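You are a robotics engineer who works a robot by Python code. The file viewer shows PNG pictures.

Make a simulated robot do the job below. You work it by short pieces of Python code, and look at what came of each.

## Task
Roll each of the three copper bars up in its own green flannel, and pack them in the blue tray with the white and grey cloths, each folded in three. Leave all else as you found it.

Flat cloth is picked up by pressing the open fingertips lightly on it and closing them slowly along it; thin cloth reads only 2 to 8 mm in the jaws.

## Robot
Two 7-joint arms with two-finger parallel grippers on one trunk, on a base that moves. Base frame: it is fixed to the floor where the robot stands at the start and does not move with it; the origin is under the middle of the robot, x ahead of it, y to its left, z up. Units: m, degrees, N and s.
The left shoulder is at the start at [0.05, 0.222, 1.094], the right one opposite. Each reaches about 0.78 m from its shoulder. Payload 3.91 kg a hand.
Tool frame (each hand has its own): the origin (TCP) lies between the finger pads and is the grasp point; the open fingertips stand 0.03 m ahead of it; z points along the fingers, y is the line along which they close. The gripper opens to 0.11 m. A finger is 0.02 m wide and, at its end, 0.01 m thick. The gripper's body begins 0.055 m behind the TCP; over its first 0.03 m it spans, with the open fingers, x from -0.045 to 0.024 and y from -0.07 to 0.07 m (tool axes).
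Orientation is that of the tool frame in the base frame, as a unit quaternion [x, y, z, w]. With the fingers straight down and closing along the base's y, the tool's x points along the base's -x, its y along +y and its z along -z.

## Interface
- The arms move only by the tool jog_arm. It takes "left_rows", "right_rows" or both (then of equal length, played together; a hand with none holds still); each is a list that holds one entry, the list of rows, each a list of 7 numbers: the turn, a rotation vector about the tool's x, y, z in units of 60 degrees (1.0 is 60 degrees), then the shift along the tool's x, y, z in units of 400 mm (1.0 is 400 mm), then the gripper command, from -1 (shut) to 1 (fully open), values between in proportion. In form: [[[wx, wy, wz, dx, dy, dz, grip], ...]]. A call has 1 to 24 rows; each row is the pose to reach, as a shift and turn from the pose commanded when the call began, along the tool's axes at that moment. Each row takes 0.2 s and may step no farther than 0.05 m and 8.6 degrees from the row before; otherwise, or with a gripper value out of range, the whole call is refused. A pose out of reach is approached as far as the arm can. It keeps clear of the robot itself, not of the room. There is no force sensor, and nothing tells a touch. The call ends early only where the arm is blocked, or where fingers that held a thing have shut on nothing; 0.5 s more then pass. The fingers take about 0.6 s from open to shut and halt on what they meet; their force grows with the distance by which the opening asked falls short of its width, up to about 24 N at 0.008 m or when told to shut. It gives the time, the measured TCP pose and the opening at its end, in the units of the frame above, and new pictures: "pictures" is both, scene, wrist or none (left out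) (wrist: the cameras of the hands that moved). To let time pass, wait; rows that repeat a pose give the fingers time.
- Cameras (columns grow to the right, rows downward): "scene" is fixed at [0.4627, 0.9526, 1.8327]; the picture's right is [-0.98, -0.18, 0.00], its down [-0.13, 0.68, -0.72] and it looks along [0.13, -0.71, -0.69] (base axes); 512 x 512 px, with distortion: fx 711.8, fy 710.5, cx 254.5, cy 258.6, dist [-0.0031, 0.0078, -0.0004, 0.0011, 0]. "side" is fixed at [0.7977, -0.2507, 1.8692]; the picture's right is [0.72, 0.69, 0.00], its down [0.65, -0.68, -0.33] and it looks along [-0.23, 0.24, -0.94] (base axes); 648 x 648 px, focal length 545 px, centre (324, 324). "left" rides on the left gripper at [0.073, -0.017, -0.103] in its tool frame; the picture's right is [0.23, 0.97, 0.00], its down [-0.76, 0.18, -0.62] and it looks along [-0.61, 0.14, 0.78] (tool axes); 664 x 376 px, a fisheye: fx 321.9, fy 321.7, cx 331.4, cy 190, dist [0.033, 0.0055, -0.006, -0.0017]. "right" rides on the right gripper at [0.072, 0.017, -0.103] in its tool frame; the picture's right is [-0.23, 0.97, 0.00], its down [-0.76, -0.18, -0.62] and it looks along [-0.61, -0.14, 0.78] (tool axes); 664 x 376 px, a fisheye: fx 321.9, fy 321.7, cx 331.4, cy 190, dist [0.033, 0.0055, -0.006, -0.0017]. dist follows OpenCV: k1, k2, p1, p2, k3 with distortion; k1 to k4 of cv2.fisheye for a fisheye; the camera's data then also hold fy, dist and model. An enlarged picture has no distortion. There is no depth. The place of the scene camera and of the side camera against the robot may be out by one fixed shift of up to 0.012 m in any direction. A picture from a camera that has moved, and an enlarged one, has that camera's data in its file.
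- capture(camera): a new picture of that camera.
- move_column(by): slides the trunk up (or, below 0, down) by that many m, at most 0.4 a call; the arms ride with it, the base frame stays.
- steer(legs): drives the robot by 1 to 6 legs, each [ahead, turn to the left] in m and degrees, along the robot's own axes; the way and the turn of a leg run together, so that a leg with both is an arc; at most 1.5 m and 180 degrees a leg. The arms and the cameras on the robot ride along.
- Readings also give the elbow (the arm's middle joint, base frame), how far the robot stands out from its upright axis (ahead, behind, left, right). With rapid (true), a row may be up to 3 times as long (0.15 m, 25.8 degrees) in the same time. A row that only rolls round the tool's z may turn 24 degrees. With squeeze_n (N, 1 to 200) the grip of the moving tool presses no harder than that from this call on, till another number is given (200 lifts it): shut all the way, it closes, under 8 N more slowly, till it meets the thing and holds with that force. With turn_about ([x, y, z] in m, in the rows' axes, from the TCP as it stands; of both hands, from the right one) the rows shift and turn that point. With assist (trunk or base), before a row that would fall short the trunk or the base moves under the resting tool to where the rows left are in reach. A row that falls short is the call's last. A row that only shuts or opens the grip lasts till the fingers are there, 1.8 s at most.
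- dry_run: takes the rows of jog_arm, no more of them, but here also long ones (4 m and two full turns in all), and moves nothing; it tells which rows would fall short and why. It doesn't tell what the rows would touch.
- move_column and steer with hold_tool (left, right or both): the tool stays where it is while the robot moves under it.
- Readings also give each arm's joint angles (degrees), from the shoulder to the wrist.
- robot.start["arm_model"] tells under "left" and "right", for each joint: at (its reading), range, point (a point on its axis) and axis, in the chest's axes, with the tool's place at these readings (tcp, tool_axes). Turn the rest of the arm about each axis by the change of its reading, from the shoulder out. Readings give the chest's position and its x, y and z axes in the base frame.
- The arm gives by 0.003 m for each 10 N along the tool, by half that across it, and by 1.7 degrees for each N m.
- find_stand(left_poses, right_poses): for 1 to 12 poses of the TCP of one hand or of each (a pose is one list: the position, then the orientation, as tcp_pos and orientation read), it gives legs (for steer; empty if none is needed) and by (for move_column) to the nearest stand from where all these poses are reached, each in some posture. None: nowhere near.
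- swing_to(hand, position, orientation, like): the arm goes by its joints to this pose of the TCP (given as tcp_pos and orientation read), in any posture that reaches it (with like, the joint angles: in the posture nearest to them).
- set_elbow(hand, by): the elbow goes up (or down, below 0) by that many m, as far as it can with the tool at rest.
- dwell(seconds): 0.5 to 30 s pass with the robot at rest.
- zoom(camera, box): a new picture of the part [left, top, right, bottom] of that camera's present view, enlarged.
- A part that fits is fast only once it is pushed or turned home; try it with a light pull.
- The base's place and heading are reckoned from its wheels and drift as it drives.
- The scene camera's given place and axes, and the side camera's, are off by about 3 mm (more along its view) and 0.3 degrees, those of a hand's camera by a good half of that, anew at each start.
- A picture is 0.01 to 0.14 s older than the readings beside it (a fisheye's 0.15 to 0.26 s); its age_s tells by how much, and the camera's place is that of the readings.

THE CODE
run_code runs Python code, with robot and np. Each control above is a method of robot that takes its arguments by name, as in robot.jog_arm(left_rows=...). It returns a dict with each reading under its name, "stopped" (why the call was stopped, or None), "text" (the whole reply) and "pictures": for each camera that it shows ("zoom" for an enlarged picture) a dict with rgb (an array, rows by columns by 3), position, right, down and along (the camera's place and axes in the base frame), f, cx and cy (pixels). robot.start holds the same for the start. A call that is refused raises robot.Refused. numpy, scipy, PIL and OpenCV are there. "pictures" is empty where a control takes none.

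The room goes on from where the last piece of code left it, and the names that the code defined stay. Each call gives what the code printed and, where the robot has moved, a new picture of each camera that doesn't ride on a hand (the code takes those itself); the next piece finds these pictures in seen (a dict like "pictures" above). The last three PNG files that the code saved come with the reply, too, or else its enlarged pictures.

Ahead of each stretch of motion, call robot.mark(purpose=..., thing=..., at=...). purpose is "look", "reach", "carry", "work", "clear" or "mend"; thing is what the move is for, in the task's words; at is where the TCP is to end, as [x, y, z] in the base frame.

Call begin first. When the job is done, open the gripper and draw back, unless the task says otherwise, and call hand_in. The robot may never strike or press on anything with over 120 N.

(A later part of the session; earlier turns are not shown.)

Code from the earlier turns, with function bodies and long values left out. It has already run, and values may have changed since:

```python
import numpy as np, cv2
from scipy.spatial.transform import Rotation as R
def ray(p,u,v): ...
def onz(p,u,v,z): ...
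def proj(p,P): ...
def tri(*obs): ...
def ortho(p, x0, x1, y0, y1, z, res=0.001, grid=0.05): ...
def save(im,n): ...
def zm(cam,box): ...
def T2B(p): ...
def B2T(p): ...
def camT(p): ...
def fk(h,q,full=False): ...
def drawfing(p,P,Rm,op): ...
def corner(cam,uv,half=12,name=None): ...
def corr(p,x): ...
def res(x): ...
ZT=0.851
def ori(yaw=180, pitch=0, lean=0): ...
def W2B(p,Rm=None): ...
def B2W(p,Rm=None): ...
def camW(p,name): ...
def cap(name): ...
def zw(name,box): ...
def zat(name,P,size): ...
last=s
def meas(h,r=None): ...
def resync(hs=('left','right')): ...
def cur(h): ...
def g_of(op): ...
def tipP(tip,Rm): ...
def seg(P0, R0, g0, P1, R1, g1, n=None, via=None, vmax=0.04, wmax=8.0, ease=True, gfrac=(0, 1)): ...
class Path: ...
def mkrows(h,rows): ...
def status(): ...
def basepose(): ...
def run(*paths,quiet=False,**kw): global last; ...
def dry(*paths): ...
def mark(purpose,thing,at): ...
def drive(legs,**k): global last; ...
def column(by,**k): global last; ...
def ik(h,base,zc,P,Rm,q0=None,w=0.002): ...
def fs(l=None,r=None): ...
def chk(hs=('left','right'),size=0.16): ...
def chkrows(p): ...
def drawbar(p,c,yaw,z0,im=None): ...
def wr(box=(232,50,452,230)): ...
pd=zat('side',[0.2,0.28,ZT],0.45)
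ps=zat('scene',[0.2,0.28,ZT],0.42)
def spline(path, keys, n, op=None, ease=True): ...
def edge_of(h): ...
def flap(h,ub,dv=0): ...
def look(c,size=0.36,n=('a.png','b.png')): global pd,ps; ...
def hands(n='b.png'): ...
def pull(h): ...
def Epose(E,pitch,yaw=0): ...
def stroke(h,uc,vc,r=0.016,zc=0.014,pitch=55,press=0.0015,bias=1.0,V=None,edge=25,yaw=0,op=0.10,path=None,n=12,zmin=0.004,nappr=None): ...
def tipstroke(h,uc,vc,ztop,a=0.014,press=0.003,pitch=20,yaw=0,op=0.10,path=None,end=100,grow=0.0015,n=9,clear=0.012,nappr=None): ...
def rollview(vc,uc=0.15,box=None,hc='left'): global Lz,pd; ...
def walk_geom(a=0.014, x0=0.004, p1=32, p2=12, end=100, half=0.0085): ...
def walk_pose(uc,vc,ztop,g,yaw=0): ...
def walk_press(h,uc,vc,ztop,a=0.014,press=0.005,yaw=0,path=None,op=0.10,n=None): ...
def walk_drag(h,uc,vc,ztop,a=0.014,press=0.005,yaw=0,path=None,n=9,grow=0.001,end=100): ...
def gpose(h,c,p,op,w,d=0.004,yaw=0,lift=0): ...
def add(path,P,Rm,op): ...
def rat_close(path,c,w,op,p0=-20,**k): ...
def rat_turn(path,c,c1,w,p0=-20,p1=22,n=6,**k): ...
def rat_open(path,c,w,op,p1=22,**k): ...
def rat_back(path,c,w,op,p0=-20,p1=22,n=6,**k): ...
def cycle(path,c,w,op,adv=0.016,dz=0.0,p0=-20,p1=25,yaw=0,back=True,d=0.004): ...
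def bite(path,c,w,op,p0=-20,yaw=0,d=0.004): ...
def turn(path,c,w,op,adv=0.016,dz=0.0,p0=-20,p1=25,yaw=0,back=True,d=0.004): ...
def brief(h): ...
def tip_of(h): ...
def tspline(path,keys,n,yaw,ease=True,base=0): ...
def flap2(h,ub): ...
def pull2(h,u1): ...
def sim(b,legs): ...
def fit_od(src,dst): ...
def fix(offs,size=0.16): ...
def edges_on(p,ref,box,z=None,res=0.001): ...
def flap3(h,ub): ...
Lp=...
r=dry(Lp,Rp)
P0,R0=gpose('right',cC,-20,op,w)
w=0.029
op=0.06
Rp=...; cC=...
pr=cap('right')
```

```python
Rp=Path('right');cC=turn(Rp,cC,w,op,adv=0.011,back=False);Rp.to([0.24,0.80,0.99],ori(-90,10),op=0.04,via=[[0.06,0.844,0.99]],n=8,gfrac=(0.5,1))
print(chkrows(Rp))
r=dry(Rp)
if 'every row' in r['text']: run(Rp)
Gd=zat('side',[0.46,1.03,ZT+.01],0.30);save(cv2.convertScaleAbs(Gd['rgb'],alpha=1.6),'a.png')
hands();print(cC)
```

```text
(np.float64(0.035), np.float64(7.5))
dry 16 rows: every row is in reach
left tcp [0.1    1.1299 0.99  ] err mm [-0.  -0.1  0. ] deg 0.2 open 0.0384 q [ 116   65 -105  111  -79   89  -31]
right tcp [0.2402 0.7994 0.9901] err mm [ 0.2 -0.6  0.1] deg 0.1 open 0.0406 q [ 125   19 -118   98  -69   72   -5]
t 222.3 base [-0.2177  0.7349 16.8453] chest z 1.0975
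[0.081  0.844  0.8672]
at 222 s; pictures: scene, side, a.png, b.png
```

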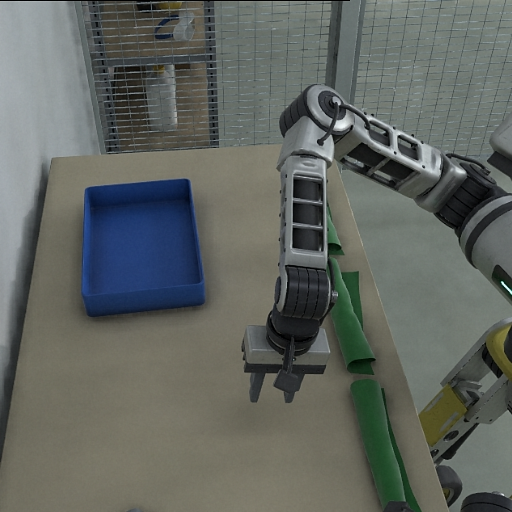

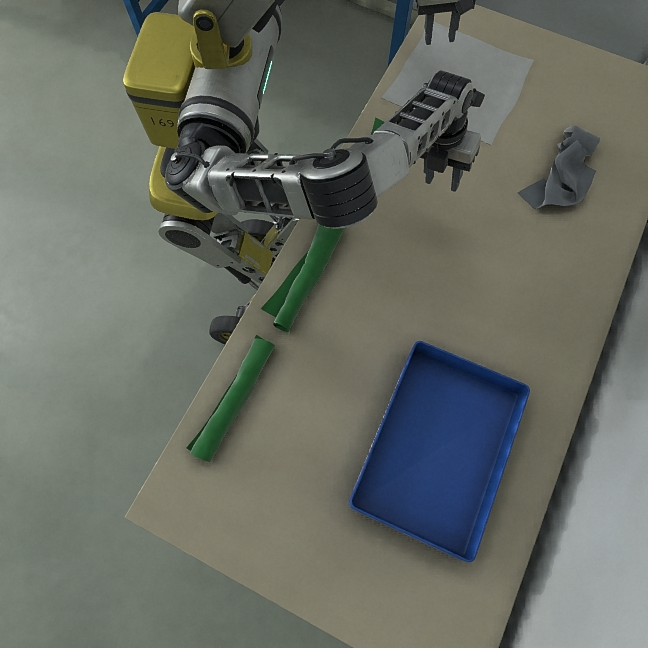

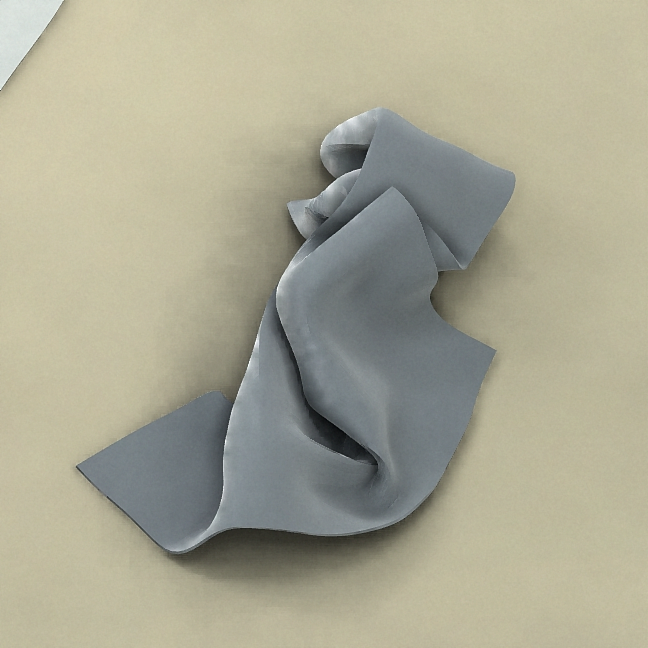

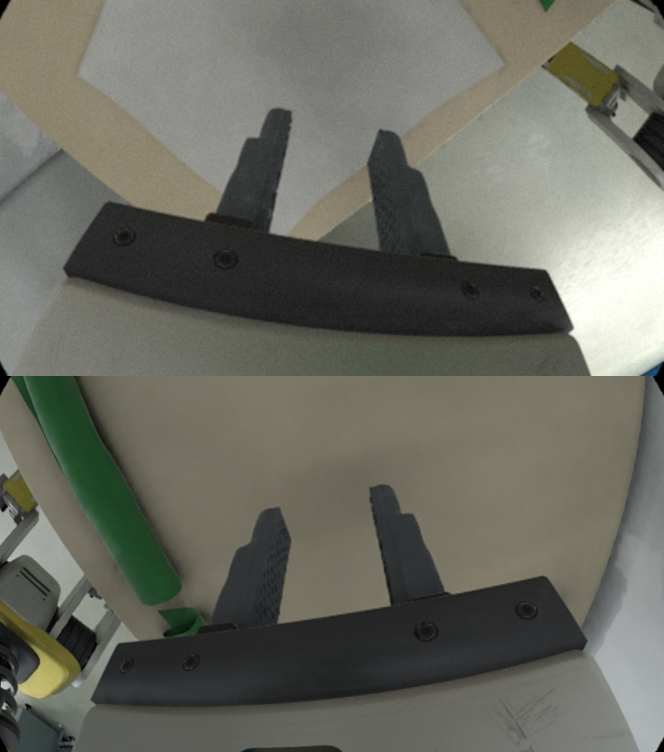

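```python
Gr=zw('right',[380,0,664,10]);Gl=zw('left',[0,0,200,10])
save(cv2.convertScaleAbs(Gr['rgb'],alpha=1.3),'a.png');save(cv2.convertScaleAbs(Gl['rgb'],alpha=1.3),'b.png')
print(proj(Gr,[[0.39,0.93,ZT],[0.52,1.06,ZT]]),proj(Gl,[[0.39,0.93,ZT],[0.52,1.06,ZT]]))
```

```text
[[ 137.5842  236.7849]
 [ 737.8407 -826.1272]] [[  309.1454 -2229.6885]
 [ -774.8722 -1586.4172]]
at 222 s; pictures: a.png, b.png
```

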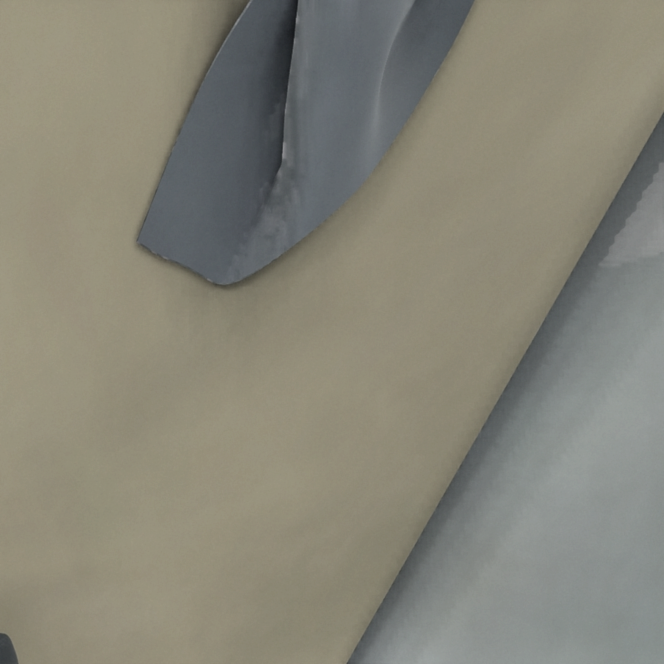

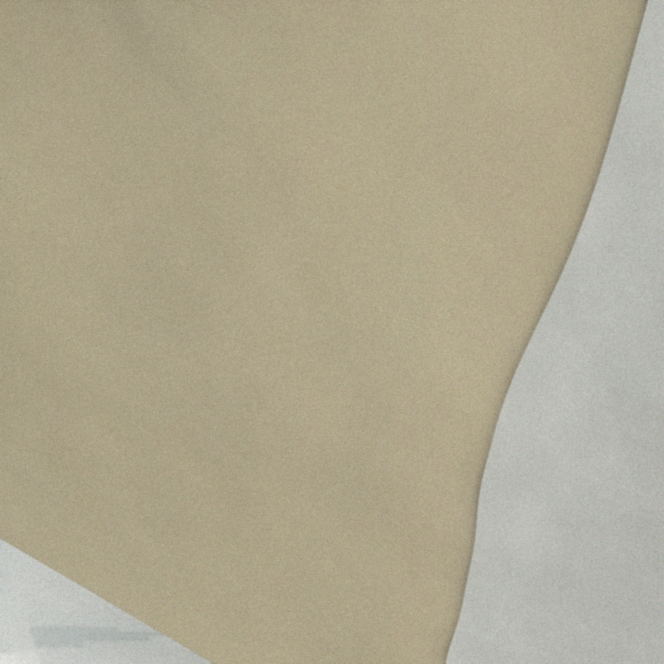

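```python
G2=zw('right',[230,0,664,4]);save(cv2.convertScaleAbs(G2['rgb'],alpha=1.4),'a.png')
print(proj(G2,[[0.39,0.93,ZT],[0.52,1.06,ZT]]))
print(tri((Gd,77,466),(Gr,138,241)),onz(Gd,77,466,ZT+.001))
o=ortho(Gd,0.36,0.56,0.88,1.18,ZT+.001,res=0.0004,grid=0.02);save(cv2.convertScaleAbs(o,alpha=1.5),'b.png')
```

```text
[[ 249.3656  186.4185]
 [ 722.2083 -650.874 ]]
(array([0.3912, 0.9293, 0.8507]), [0.0006909653828454888, 0.0006909653828452299]) [0.3916 0.929  0.852 ]
at 222 s; pictures: a.png, b.png
```

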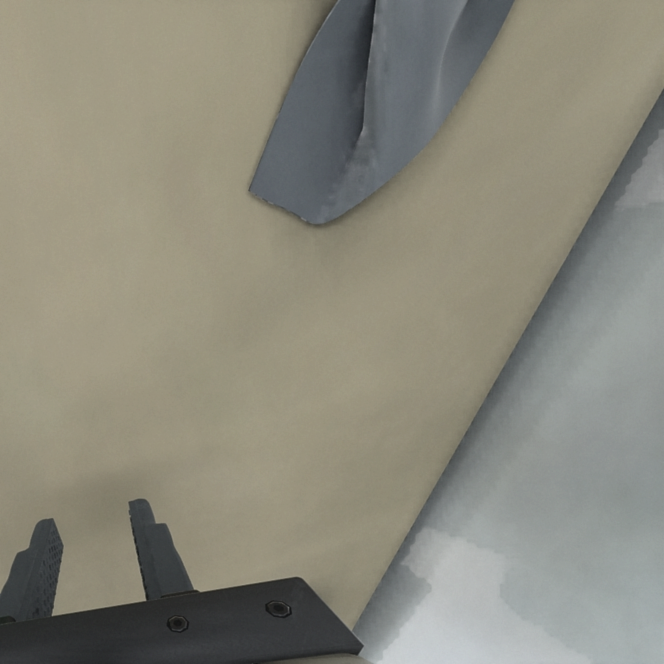

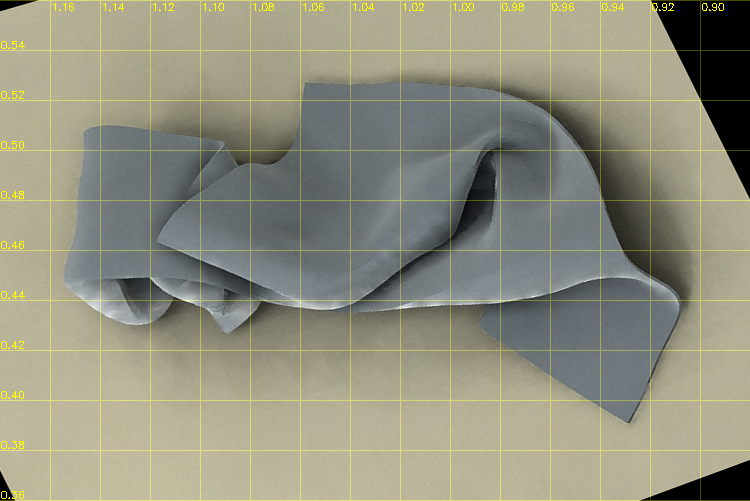

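```python
sim(basepose(),[[0,42],[0.082,-41]])
mark('reach','corner of the grey cloth',[0.30,0.86,0.99])
drive([[0,42],[0.082,-41]])
save(chk(),'a.png')
```

```text
[-0.2177  0.7349 58.8453]
   [-0.1547  0.7847 17.8453]
stopped None
left tcp [0.1579 1.1849 0.9901] err mm [0. 0. 0.] deg 0.0 open 0.0384 q [ 116   65 -105  111  -79   89  -31]
right tcp [0.3032 0.8569 0.9899] err mm [0. 0. 0.] deg 0.0 open 0.0406 q [ 125   19 -118   98  -69   71   -5]
t 226.6 base [-0.1534  0.7865 17.3453] chest z 1.0975
at 227 s; pictures: scene, side, a.png
```

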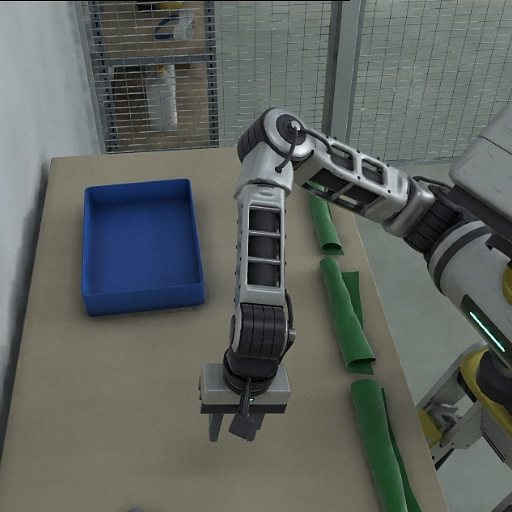

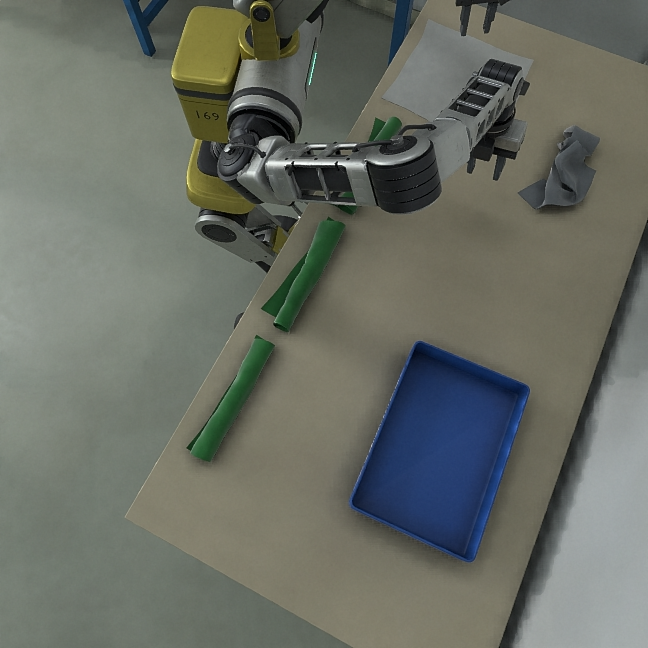

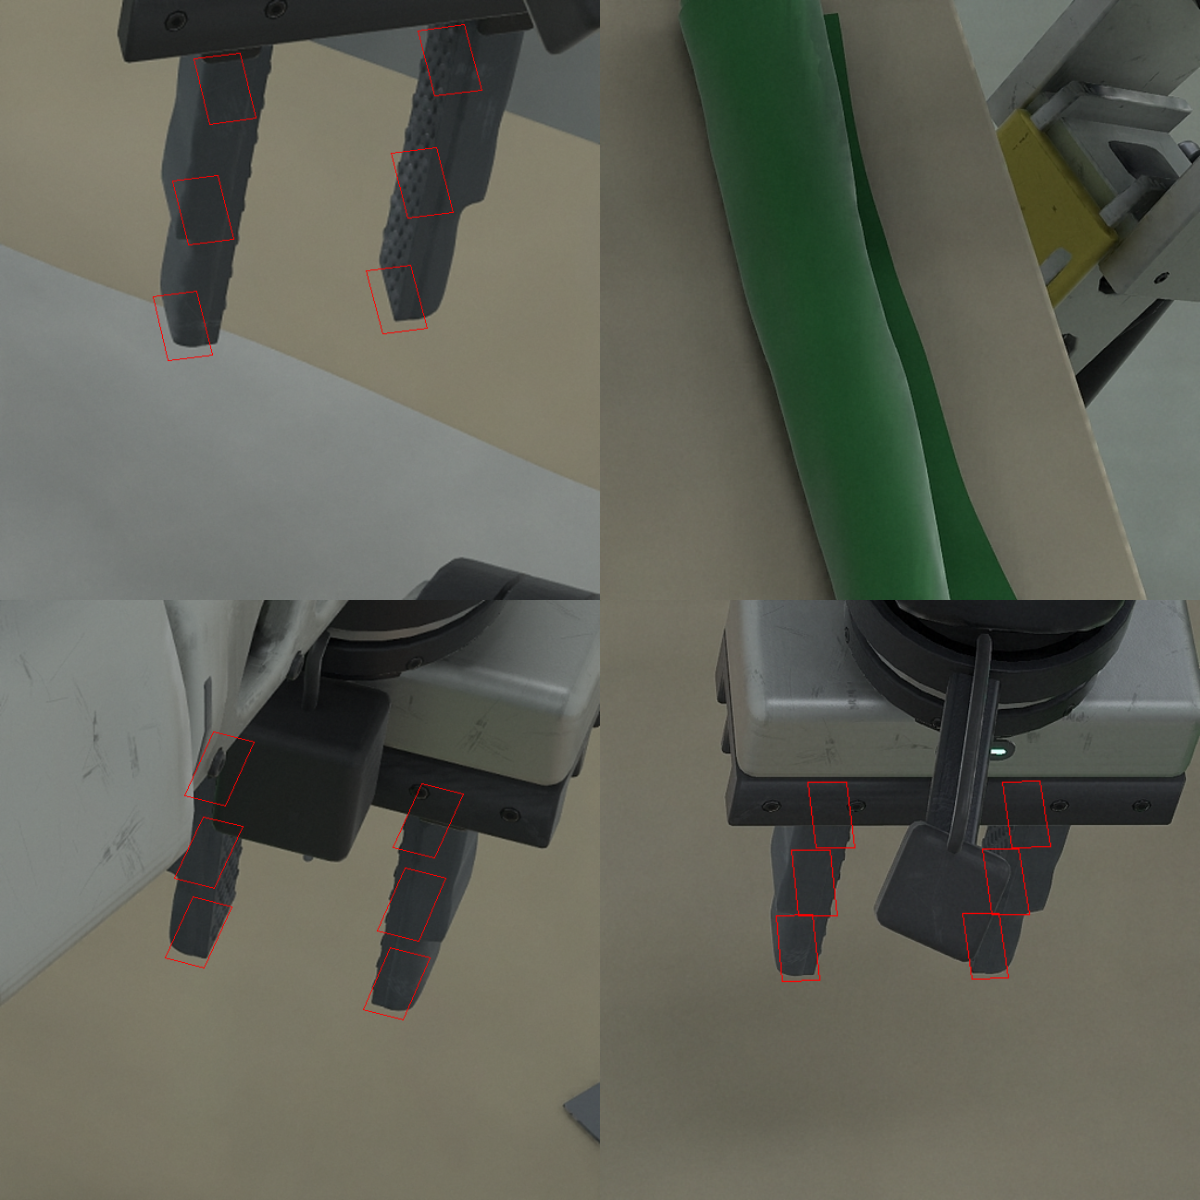

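```python
fix([('left','side',9,-5),('right','side',5,-3),('right','scene',0,0)])
def rz(a): return R.from_rotvec([0,0,np.radians(a)]).as_matrix()
Rc1=rz(-25.5)@ori(180,8);n1=np.array([np.cos(np.radians(64.5)),np.sin(np.radians(64.5)),0])
pc=np.array([0.4156,0.941,ZT])
mark('reach','corner of the grey cloth',tipP(pc,Rc1))
Rp=Path('right').tip(pc+[0,0,0.02],Rc1,op=0.033,via=[[0.40,0.93,1.0]],n=20).tip(pc+[0,0,-0.0003],n=4)
print(chkrows(Rp))
r=dry(Rp)
if 'every row' in r['text']:
    run(Rp)
    save(cv2.convertScaleAbs(zm('right',[200,30,460,230])['rgb'],alpha=1.4),'a.png')
```

```text
dth -0.2383699129044779 shift [[0.0014 0.0022]
 [0.0009 0.0014]
 [0.     0.0001]] resid [[-0.0003  0.0006]
 [ 0.0006  0.0004]
 [-0.0003 -0.001 ]]
(np.float64(0.012), np.float64(7.3))
dry 24 rows: every row is in reach
left tcp [0.1597 1.1862 0.9901] err mm [ 0.1 -0.3  0. ] deg 0.0 open 0.0384 q [ 116   65 -105  111  -79   89  -31]
right tcp [0.4124 0.9428 0.883 ] err mm [0.5 0.  2.6] deg 0.4 open 0.0325 q [ 100   -6 -124   43  -65   74   86]
t 232.0 base [-0.1533  0.7894 17.1069] chest z 1.0971
at 232 s; pictures: scene, side, a.png
```

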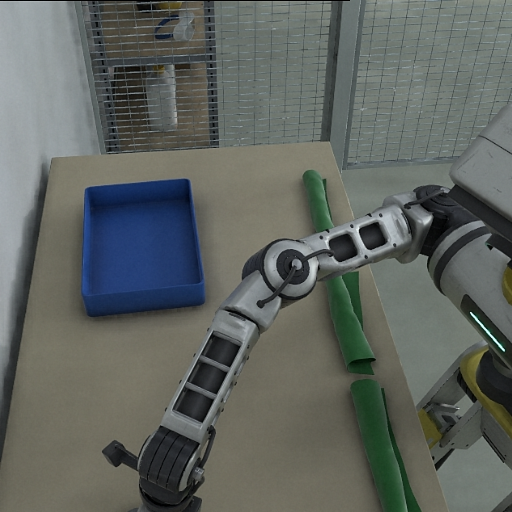

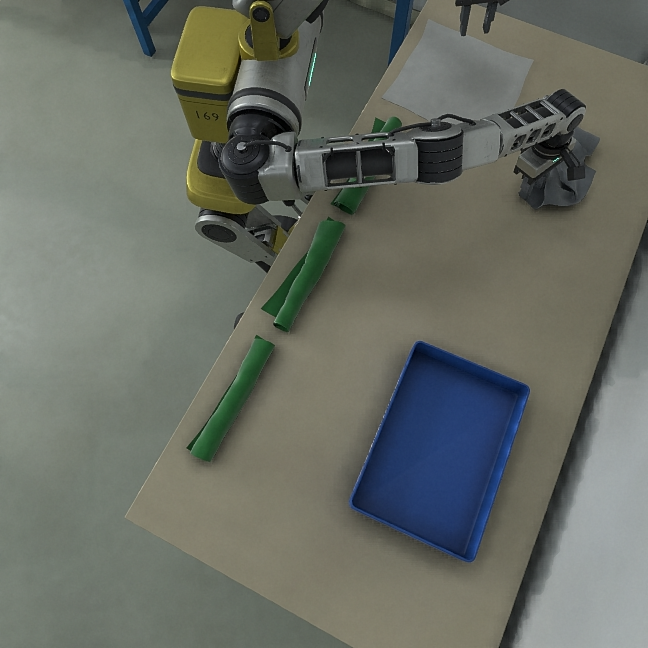

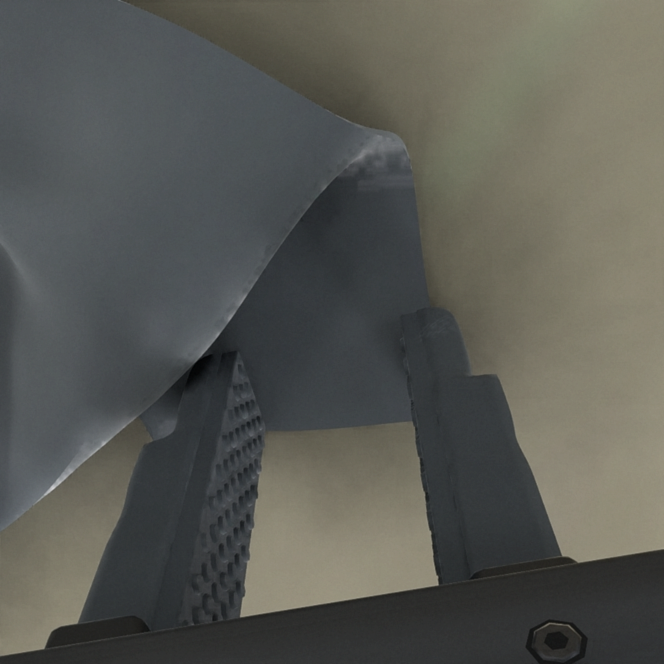

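```python
mark('work','spread the grey cloth',[0.21,0.70,ZT+0.08])
Rp=Path('right').by(n1*0.008,op=0.004,n=7,ease=False).to(op=0,n=1).hold(1);run(Rp)
save(cv2.convertScaleAbs(zm('right',[200,30,460,230])['rgb'],alpha=1.4),'b.png')
if last['right_opening']>0.001:
    Rp=Path('right').tip([0.21,0.70,ZT+0.045],rz(45)@ori(180,0),via=[[0.40,0.93,ZT+0.09]],n=18)
    r=dry(Rp)
    if 'every row' in r['text']: run(Rp)
Gd=zat('side',[0.36,0.86,ZT+.01],0.42);save(cv2.convertScaleAbs(Gd['rgb'],alpha=1.5),'a.png')
save(cap('right')['rgb'],'c.png')
```

```text
left tcp [0.1596 1.1861 0.9902] err mm [ 0.1 -0.4  0.1] deg 0.0 open 0.0384 q [ 116   65 -105  111  -79   89  -31]
right tcp [0.4159 0.9495 0.8831] err mm [ 0.6 -0.5  2.7] deg 0.5 open 0.0025 q [  98   -8 -124   38  -65   75   85]
t 234.2 base [-0.1533  0.7894 17.1069] chest z 1.0971
dry 18 rows: every row is in reach
left tcp [0.1601 1.1863 0.99  ] err mm [ 0.5 -0.3 -0.1] deg 0.0 open 0.0384 q [ 116   65 -105  111  -79   89  -31]
right tcp [0.2101 0.7    0.9261] err mm [0.1 0.  0.1] deg 0.3 open 0.0025 q [ 125   52 -125  133  -78   72   44]
t 238.3 base [-0.1533  0.7894 17.1069] chest z 1.0976
at 238 s; pictures: scene, side, b.png, a.png, c.png
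```

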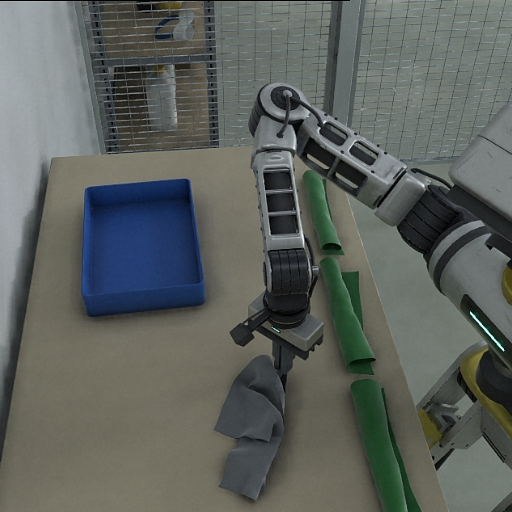

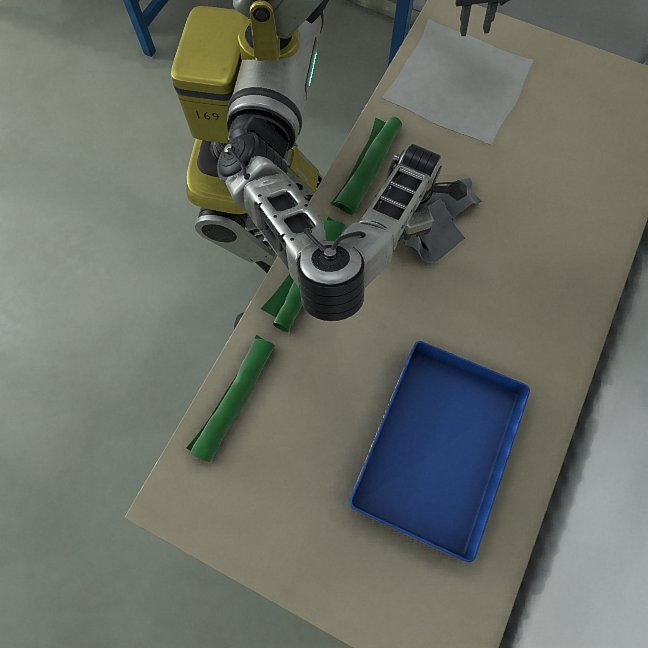

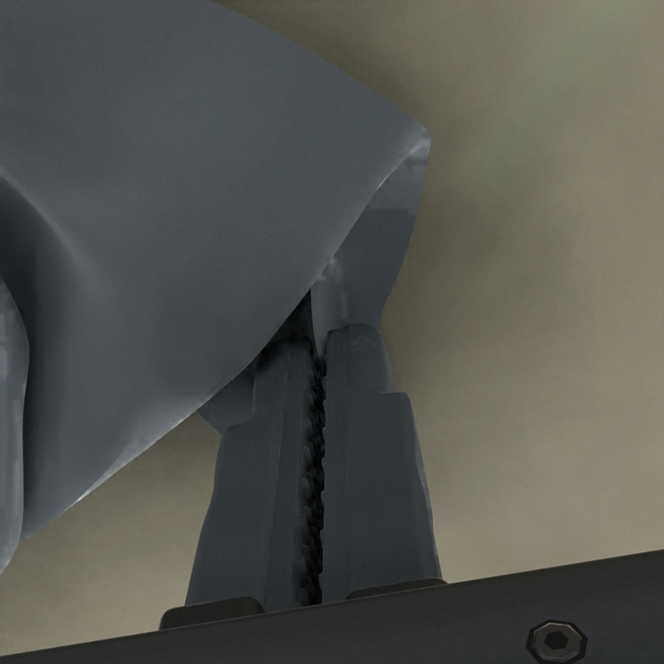

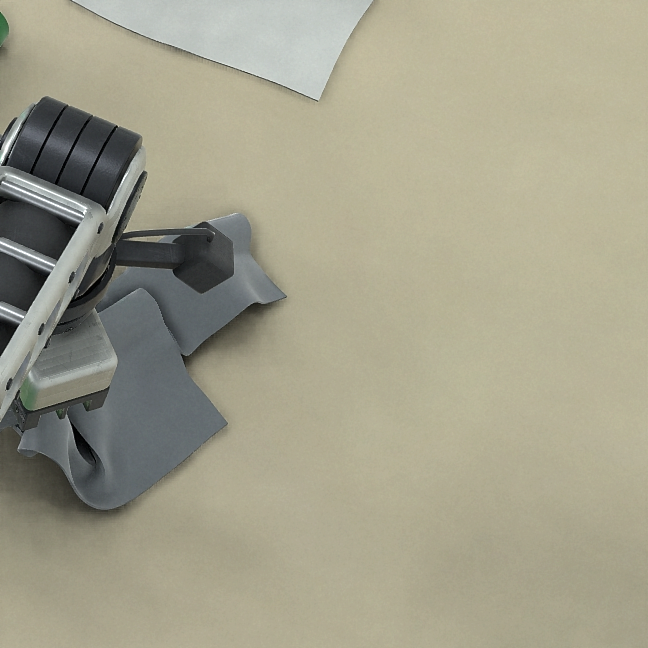

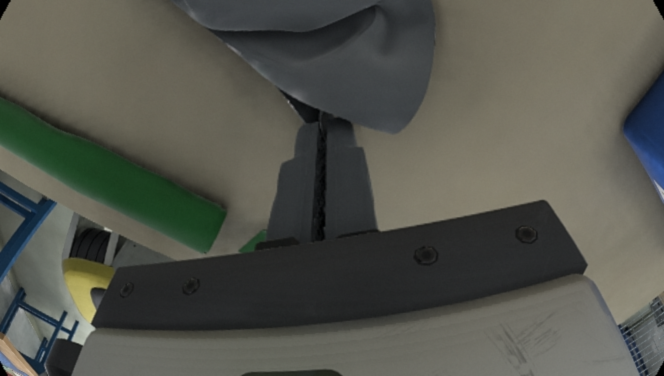

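```python
Gd=zat('side',[0.29,0.79,ZT+.01],0.28);Gs=zat('scene',[0.29,0.80,ZT+.01],0.28)
save(np.hstack([cv2.convertScaleAbs(Gd['rgb'],alpha=1.6),cv2.resize(cv2.convertScaleAbs(Gs['rgb'],alpha=1.6),(648,648),interpolation=cv2.INTER_CUBIC)]),'a.png')
save(cv2.convertScaleAbs(ortho(Gs,0.15,0.42,0.62,0.96,ZT+.001,res=0.0005,grid=0.02),alpha=1.5),'b.png')
save(cv2.convertScaleAbs(zm('right',[130,0,530,20])['rgb'],alpha=1.5),'c.png')
```

```text
at 238 s; pictures: a.png, b.png, c.png
```

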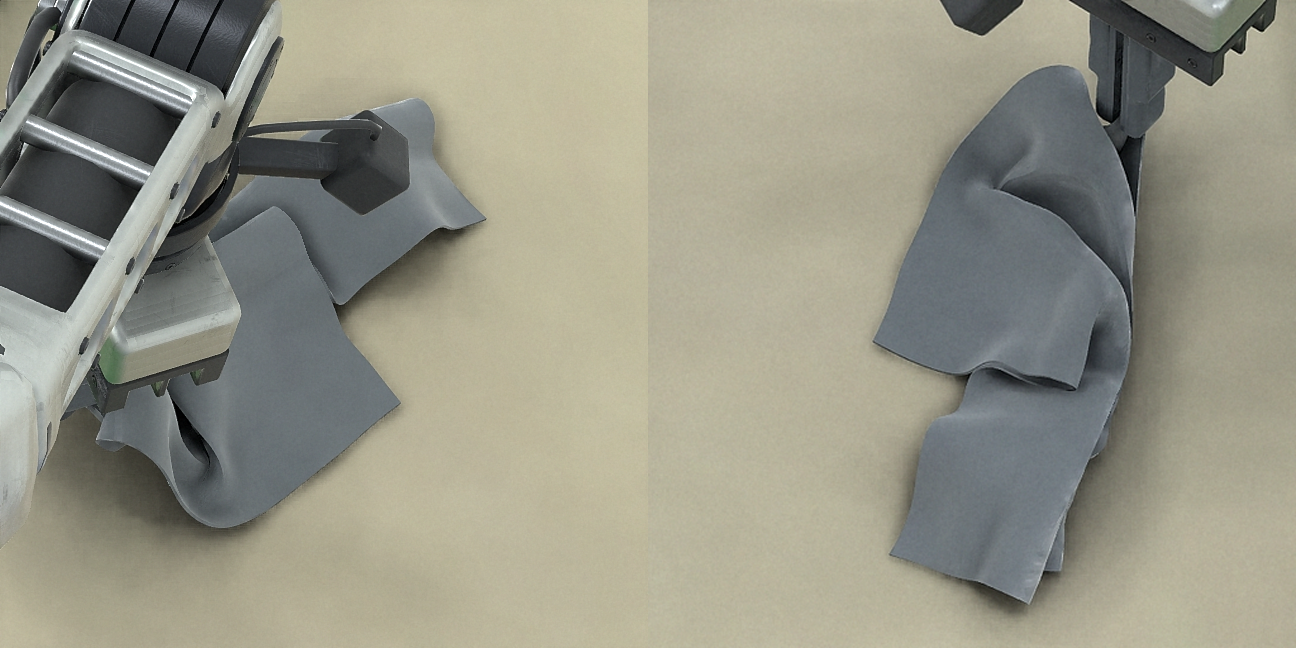

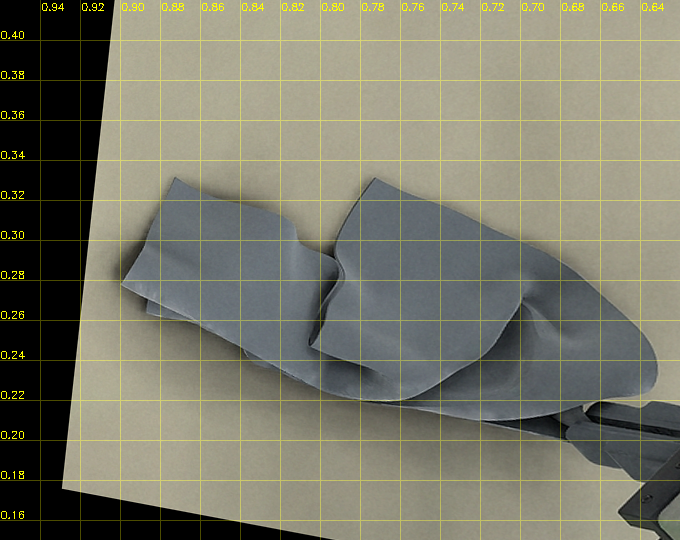

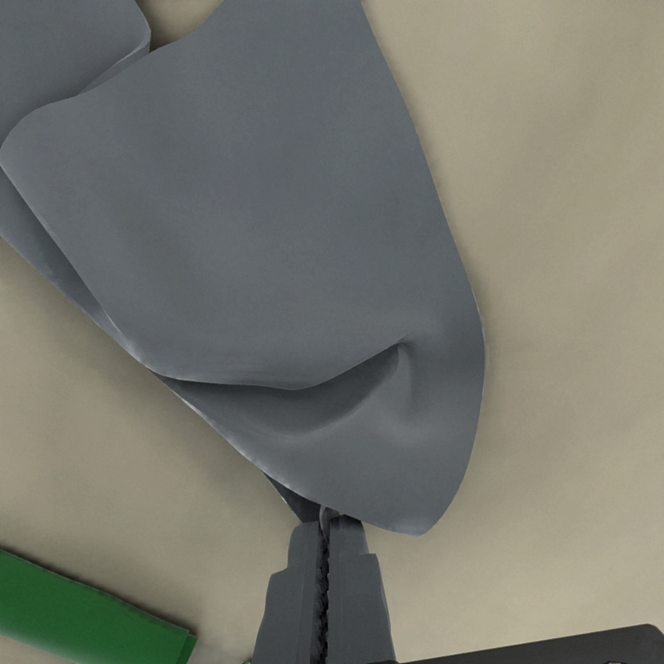

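```python
Rc2=ori(66.5)
mark('reach','second corner of the grey cloth',[0.305,0.765,ZT+0.06])
Rp=Path('right').tip([0.21,0.698,ZT+0.045],ori(-100,0,30),n=10)
Lp=Path('left').tip([0.306,0.766,ZT+0.035],Rc2,op=0.030,via=[[0.30,1.0,1.03],[0.32,0.80,1.02]],n=20)
print(chkrows(Lp),chkrows(Rp))
r=dry(Lp,Rp)
if 'every row' in r['text']:
    run(Lp,Rp)
    pl=zw('left',[180,0,480,200]);save(cv2.convertScaleAbs(pl['rgb'],alpha=1.4),'a.png')
    save(cv2.convertScaleAbs(ortho(pl,0.24,0.38,0.68,0.84,ZT+.001,res=0.00025,grid=0.01),alpha=1.4),'b.png')
```

```text
(np.float64(0.031), np.float64(3.4)) (np.float64(0.002), np.float64(5.7))
dry 20 rows: every row is in reach
left tcp [0.3067 0.766  0.9159] err mm [ 0.7  0.  -0.1] deg 0.2 open 0.0295 q [  98  -18 -100   56  -77   84  -58]
right tcp [0.2102 0.6832 0.9219] err mm [ 0.2  0.2 -0.1] deg 0.3 open 0.0025 q [ 117   84 -121  138  -80   57  -13]
t 242.7 base [-0.1533  0.7894 17.1069] chest z 1.098
at 243 s; pictures: scene, side, a.png, b.png
```

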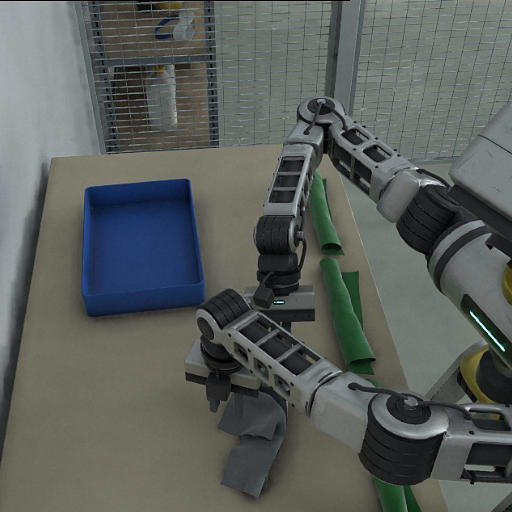

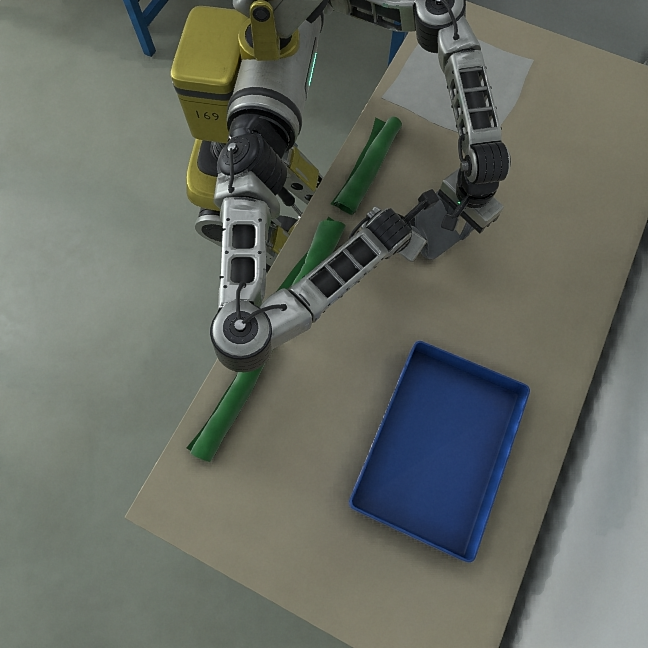

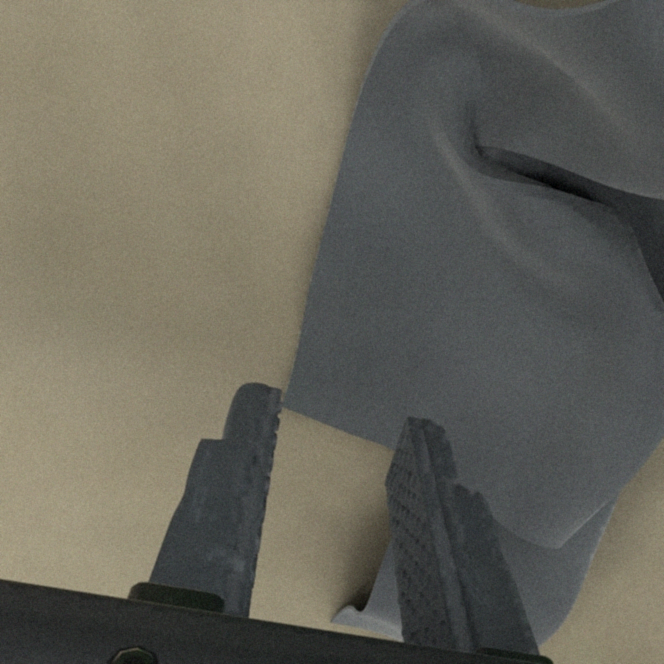

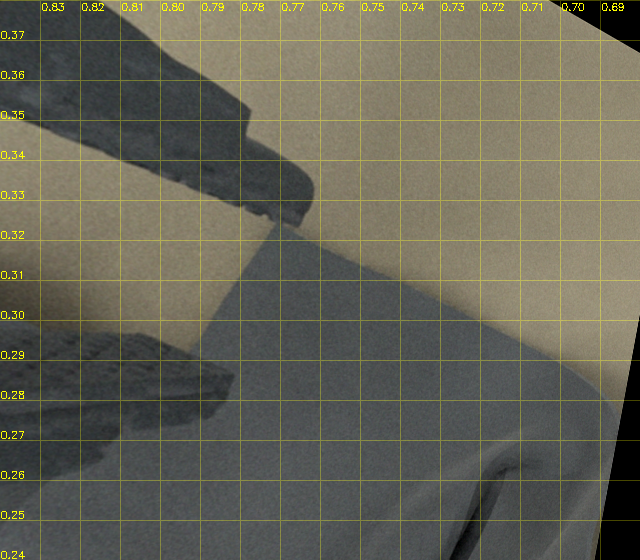

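```python
n2=np.array([-0.905,0.426,0]);pc=np.array([0.2982,0.7622,ZT])
Lp=Path('left').tip(pc+[0,0,-0.0012],ori(65),via=[tipP(pc+[0,0,0.02],ori(65))],n=6).hold(1).by(n2*0.011,op=0.004,n=7,ease=False).to(op=0,n=1).hold(1)
r=dry(Lp)
if 'every row' in r['text']:
    run(Lp)
    pl=zw('left',[200,30,460,230]);save(cv2.convertScaleAbs(pl['rgb'],alpha=1.5),'a.png')
```

```text
dry 16 rows: every row is in reach
left tcp [0.2897 0.7668 0.8817] err mm [ 1.4 -0.1  1.9] deg 0.3 open 0.0025 q [  95  -16 -103   62  -79   80  -55]
right tcp [0.21   0.6833 0.922 ] err mm [-0.   0.3  0. ] deg 0.3 open 0.0025 q [ 117   84 -121  138  -80   57  -13]
t 246.3 base [-0.1533  0.7894 17.1069] chest z 1.098
at 246 s; pictures: scene, side, a.png
```

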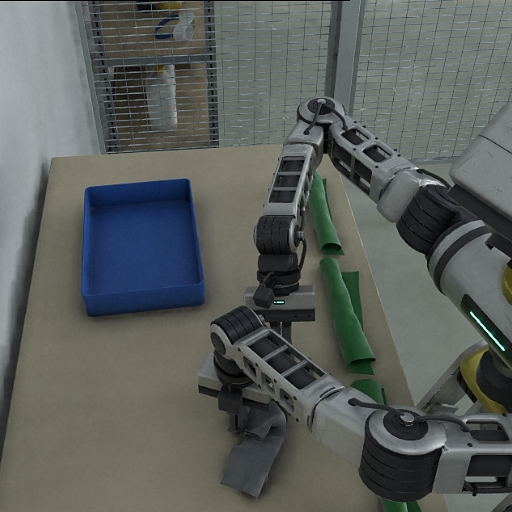

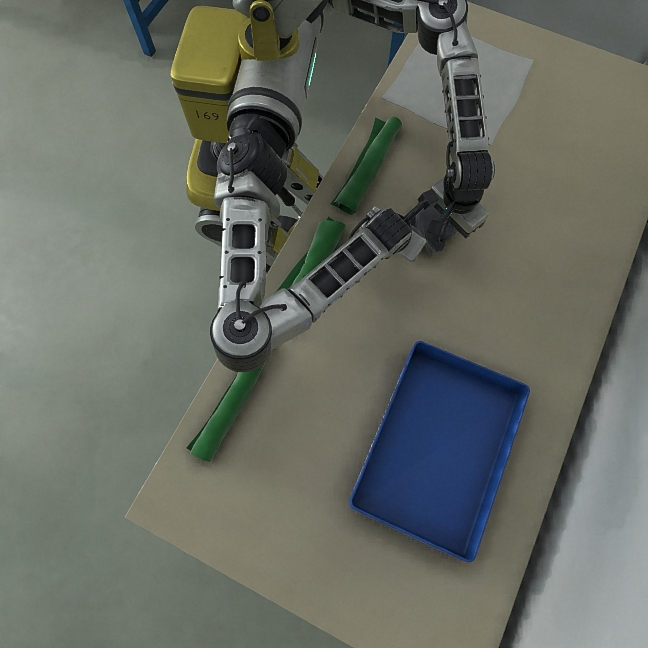

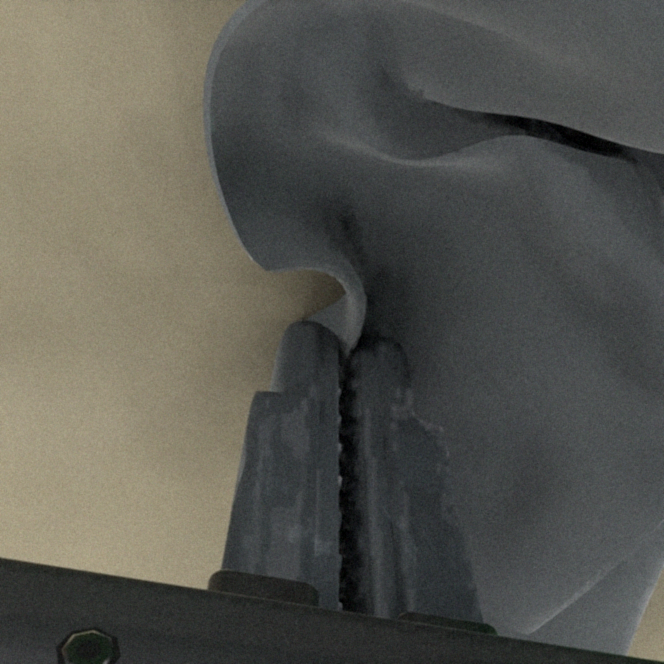

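```python
mark('work','spread the grey cloth',[0.40,0.861,ZT+0.29])
Lp=Path('left').tip([0.42,0.861,ZT+0.27],ori(90,38),via=[[0.30,0.86,ZT+0.13]],n=18)
Rp=Path('right').tip([0.42,0.639,ZT+0.27],ori(-90,38),via=[[0.26,0.635,ZT+0.13]],n=18)
print(chkrows(Lp),chkrows(Rp),[round(np.linalg.norm((a[0]+.03*a[1][:,2])-(b[0]+.03*b[1][:,2])),3) for a,b in zip(Lp.rows,Rp.rows)])
r=dry(Lp,Rp)
if 'every row' in r['text']:
    run(Lp,Rp)
look([0.42,0.75,ZT+.14],0.42);hands()
```

```text
(np.float64(0.022), np.float64(3.1)) (np.float64(0.021), np.float64(3.5)) [np.float64(0.115), np.float64(0.119), np.float64(0.127), np.float64(0.138), np.float64(0.151), np.float64(0.162), np.float64(0.173), np.float64(0.183), np.float64(0.192), np.float64(0.199), np.float64(0.205), np.float64(0.211), np.float64(0.215), np.float64(0.218), np.float64(0.22), np.float64(0.221), np.float64(0.222), np.float64(0.222)]
dry 18 rows: every row is in reach
left tcp [0.4026 0.8604 1.1443] err mm [ 1.  -0.6 -0.3] deg 0.3 open 0.0022 q [120  -2 -95  64 -90  73 -38]
right tcp [0.4019 0.6389 1.1447] err mm [ 0.3 -0.1  0.1] deg 0.2 open 0.0025 q [ 137   58 -110  107  -95   85  -28]
t 250.3 base [-0.1533  0.7894 17.1069] chest z 1.0983
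at 251 s; pictures: scene, side, a.png, b.png
```

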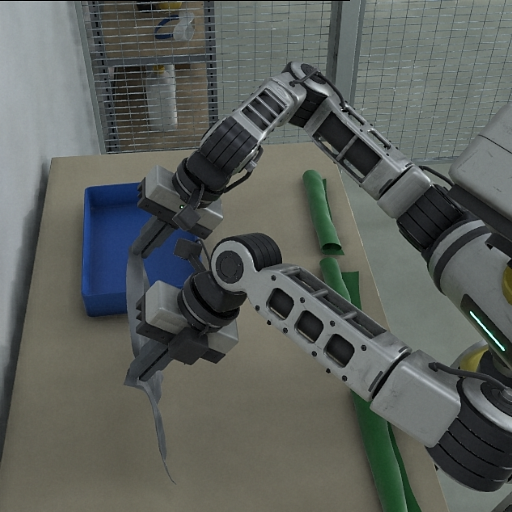

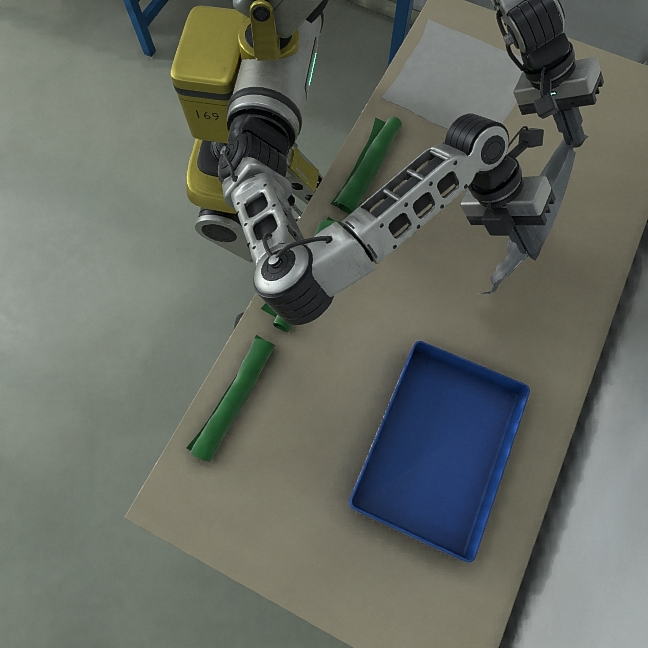

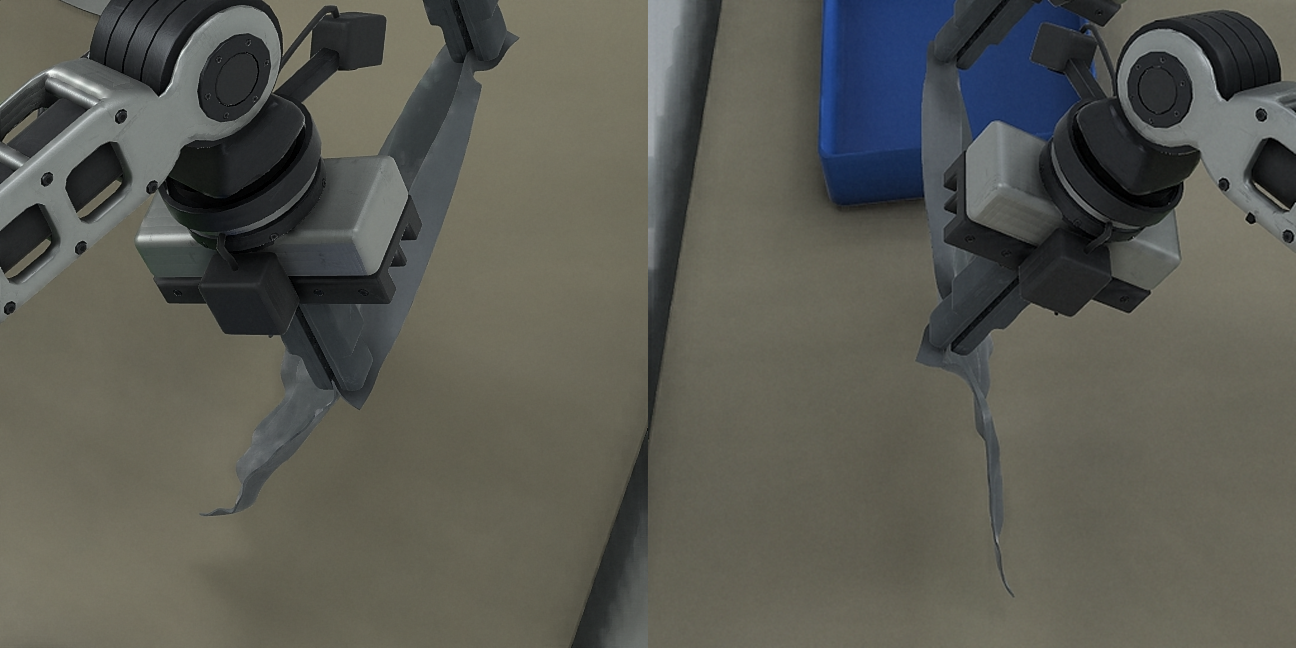

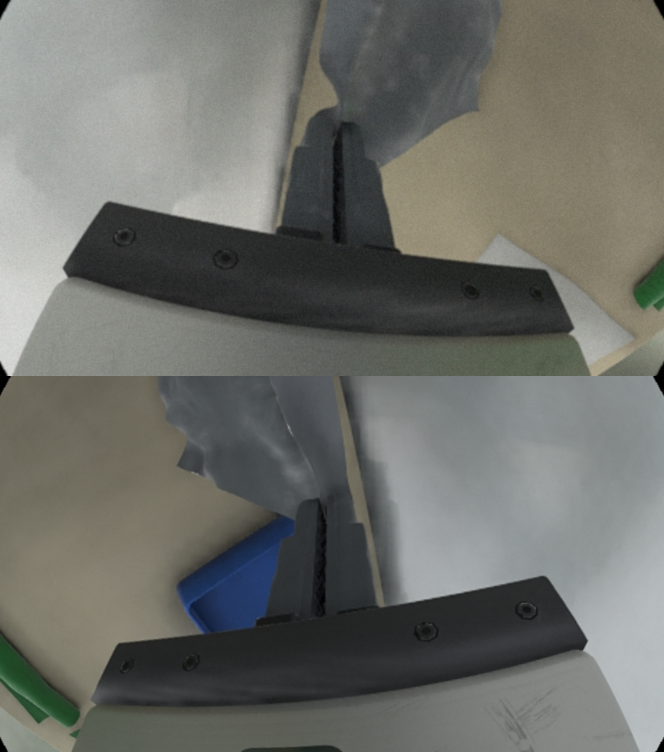

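```python
k=512/648;pl=cap('left');pr=cap('right')
print('bottom right',tri((pd,203,515),(pr,178,89)),'bottom left',tri((ps,(1013-648)*k,596*k),(pl,478,110)))
sim(basepose(),[[-0.06,-16]])
mark('work','spread the grey cloth',[0.40,0.861,ZT+0.29])
drive([[-0.06,-16]],hold_tool='both')
```

```text
bottom right (array([0.4008, 0.6481, 0.8965]), [0.00620911334556373, 0.006209113345563581]) bottom left (array([0.4   , 0.8803, 0.8819]), [0.006987419329012783, 0.006987419329012872])
   [-0.2123  0.7799  1.1069]
stopped None
left tcp [0.4009 0.8636 1.1442] err mm [0. 0. 0.] deg 0.0 open 0.0022 q [ 120   15 -101   67  -92   74  -38]
right tcp [0.4021 0.6411 1.1445] err mm [0. 0. 0.] deg 0.0 open 0.0025 q [ 123   27 -105   75  -90   72  -40]
t 256.4 base [-0.2071  0.7807  1.5069] chest z 1.0982
at 256 s; pictures: scene, side
```

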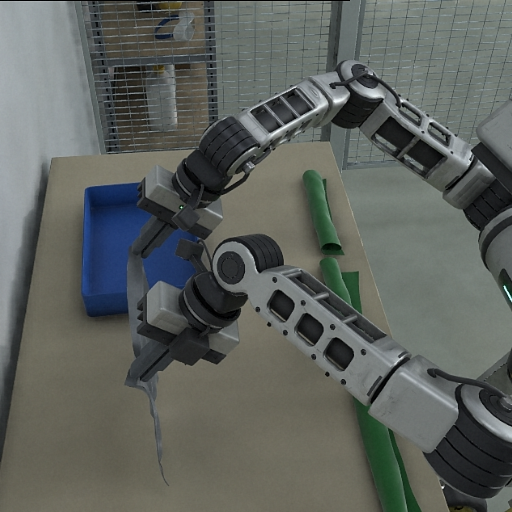

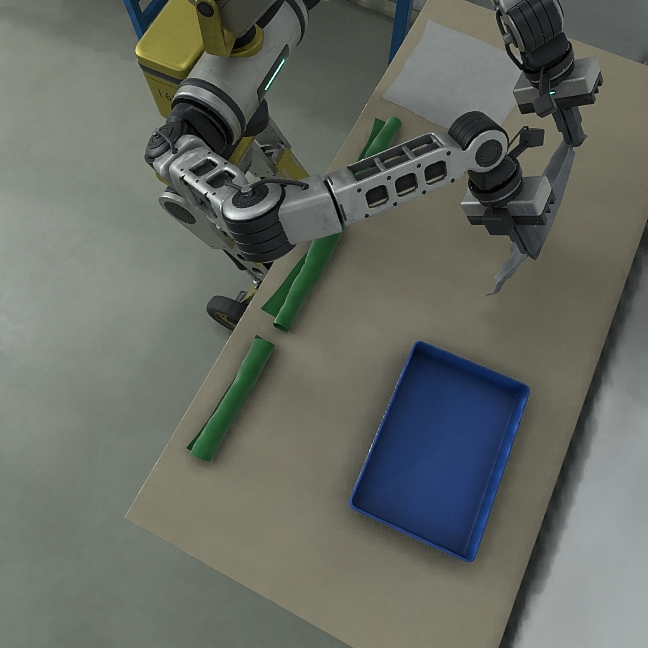

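```python
def lay(h,vc,half,keys,n,base=0):
    T=tip_of(h);sg=1 if h=='left' else -1;v=vc+sg*half
    kk=[(0,T,keys[0][3])]+[(t,[u,v,ZT+z],p) for t,u,z,p in keys[1:]]
    return tspline(Path(h),kk,n,90*sg,base=base)
keys=[(0,0,0,38),(0.13,0.465,0.258,40),(0.26,0.43,0.228,38),(0.48,0.35,0.175,34),(0.72,0.26,0.10,29),(0.90,0.198,0.036,25),(1,0.172,0.013,23)]
Lp=lay('left',0.742,0.114,keys,24);Rp=lay('right',0.742,0.114,keys,24)
print(chkrows(Lp),chkrows(Rp))
mark('work','lay the grey cloth flat',Lp.P)
r=dry(Lp,Rp)
if 'every row' in r['text']: run(Lp,Rp)
look([0.28,0.74,ZT],0.42);hands()
```

```text
(np.float64(0.025), np.float64(1.1)) (np.float64(0.025), np.float64(1.1))
dry 24 rows: every row is in reach
left tcp [0.1601 0.8555 0.8916] err mm [-0.2 -0.5 -0. ] deg 0.2 open 0.0022 q [ 108   26 -114  128 -111   72   15]
right tcp [0.1606 0.6287 0.8918] err mm [0.4 0.7 0.2] deg 0.3 open 0.0025 q [ 111   47 -120  137 -115   70    6]
t 261.5 base [-0.2071  0.7807  1.5069] chest z 1.0985
at 262 s; pictures: scene, side, a.png, b.png
```

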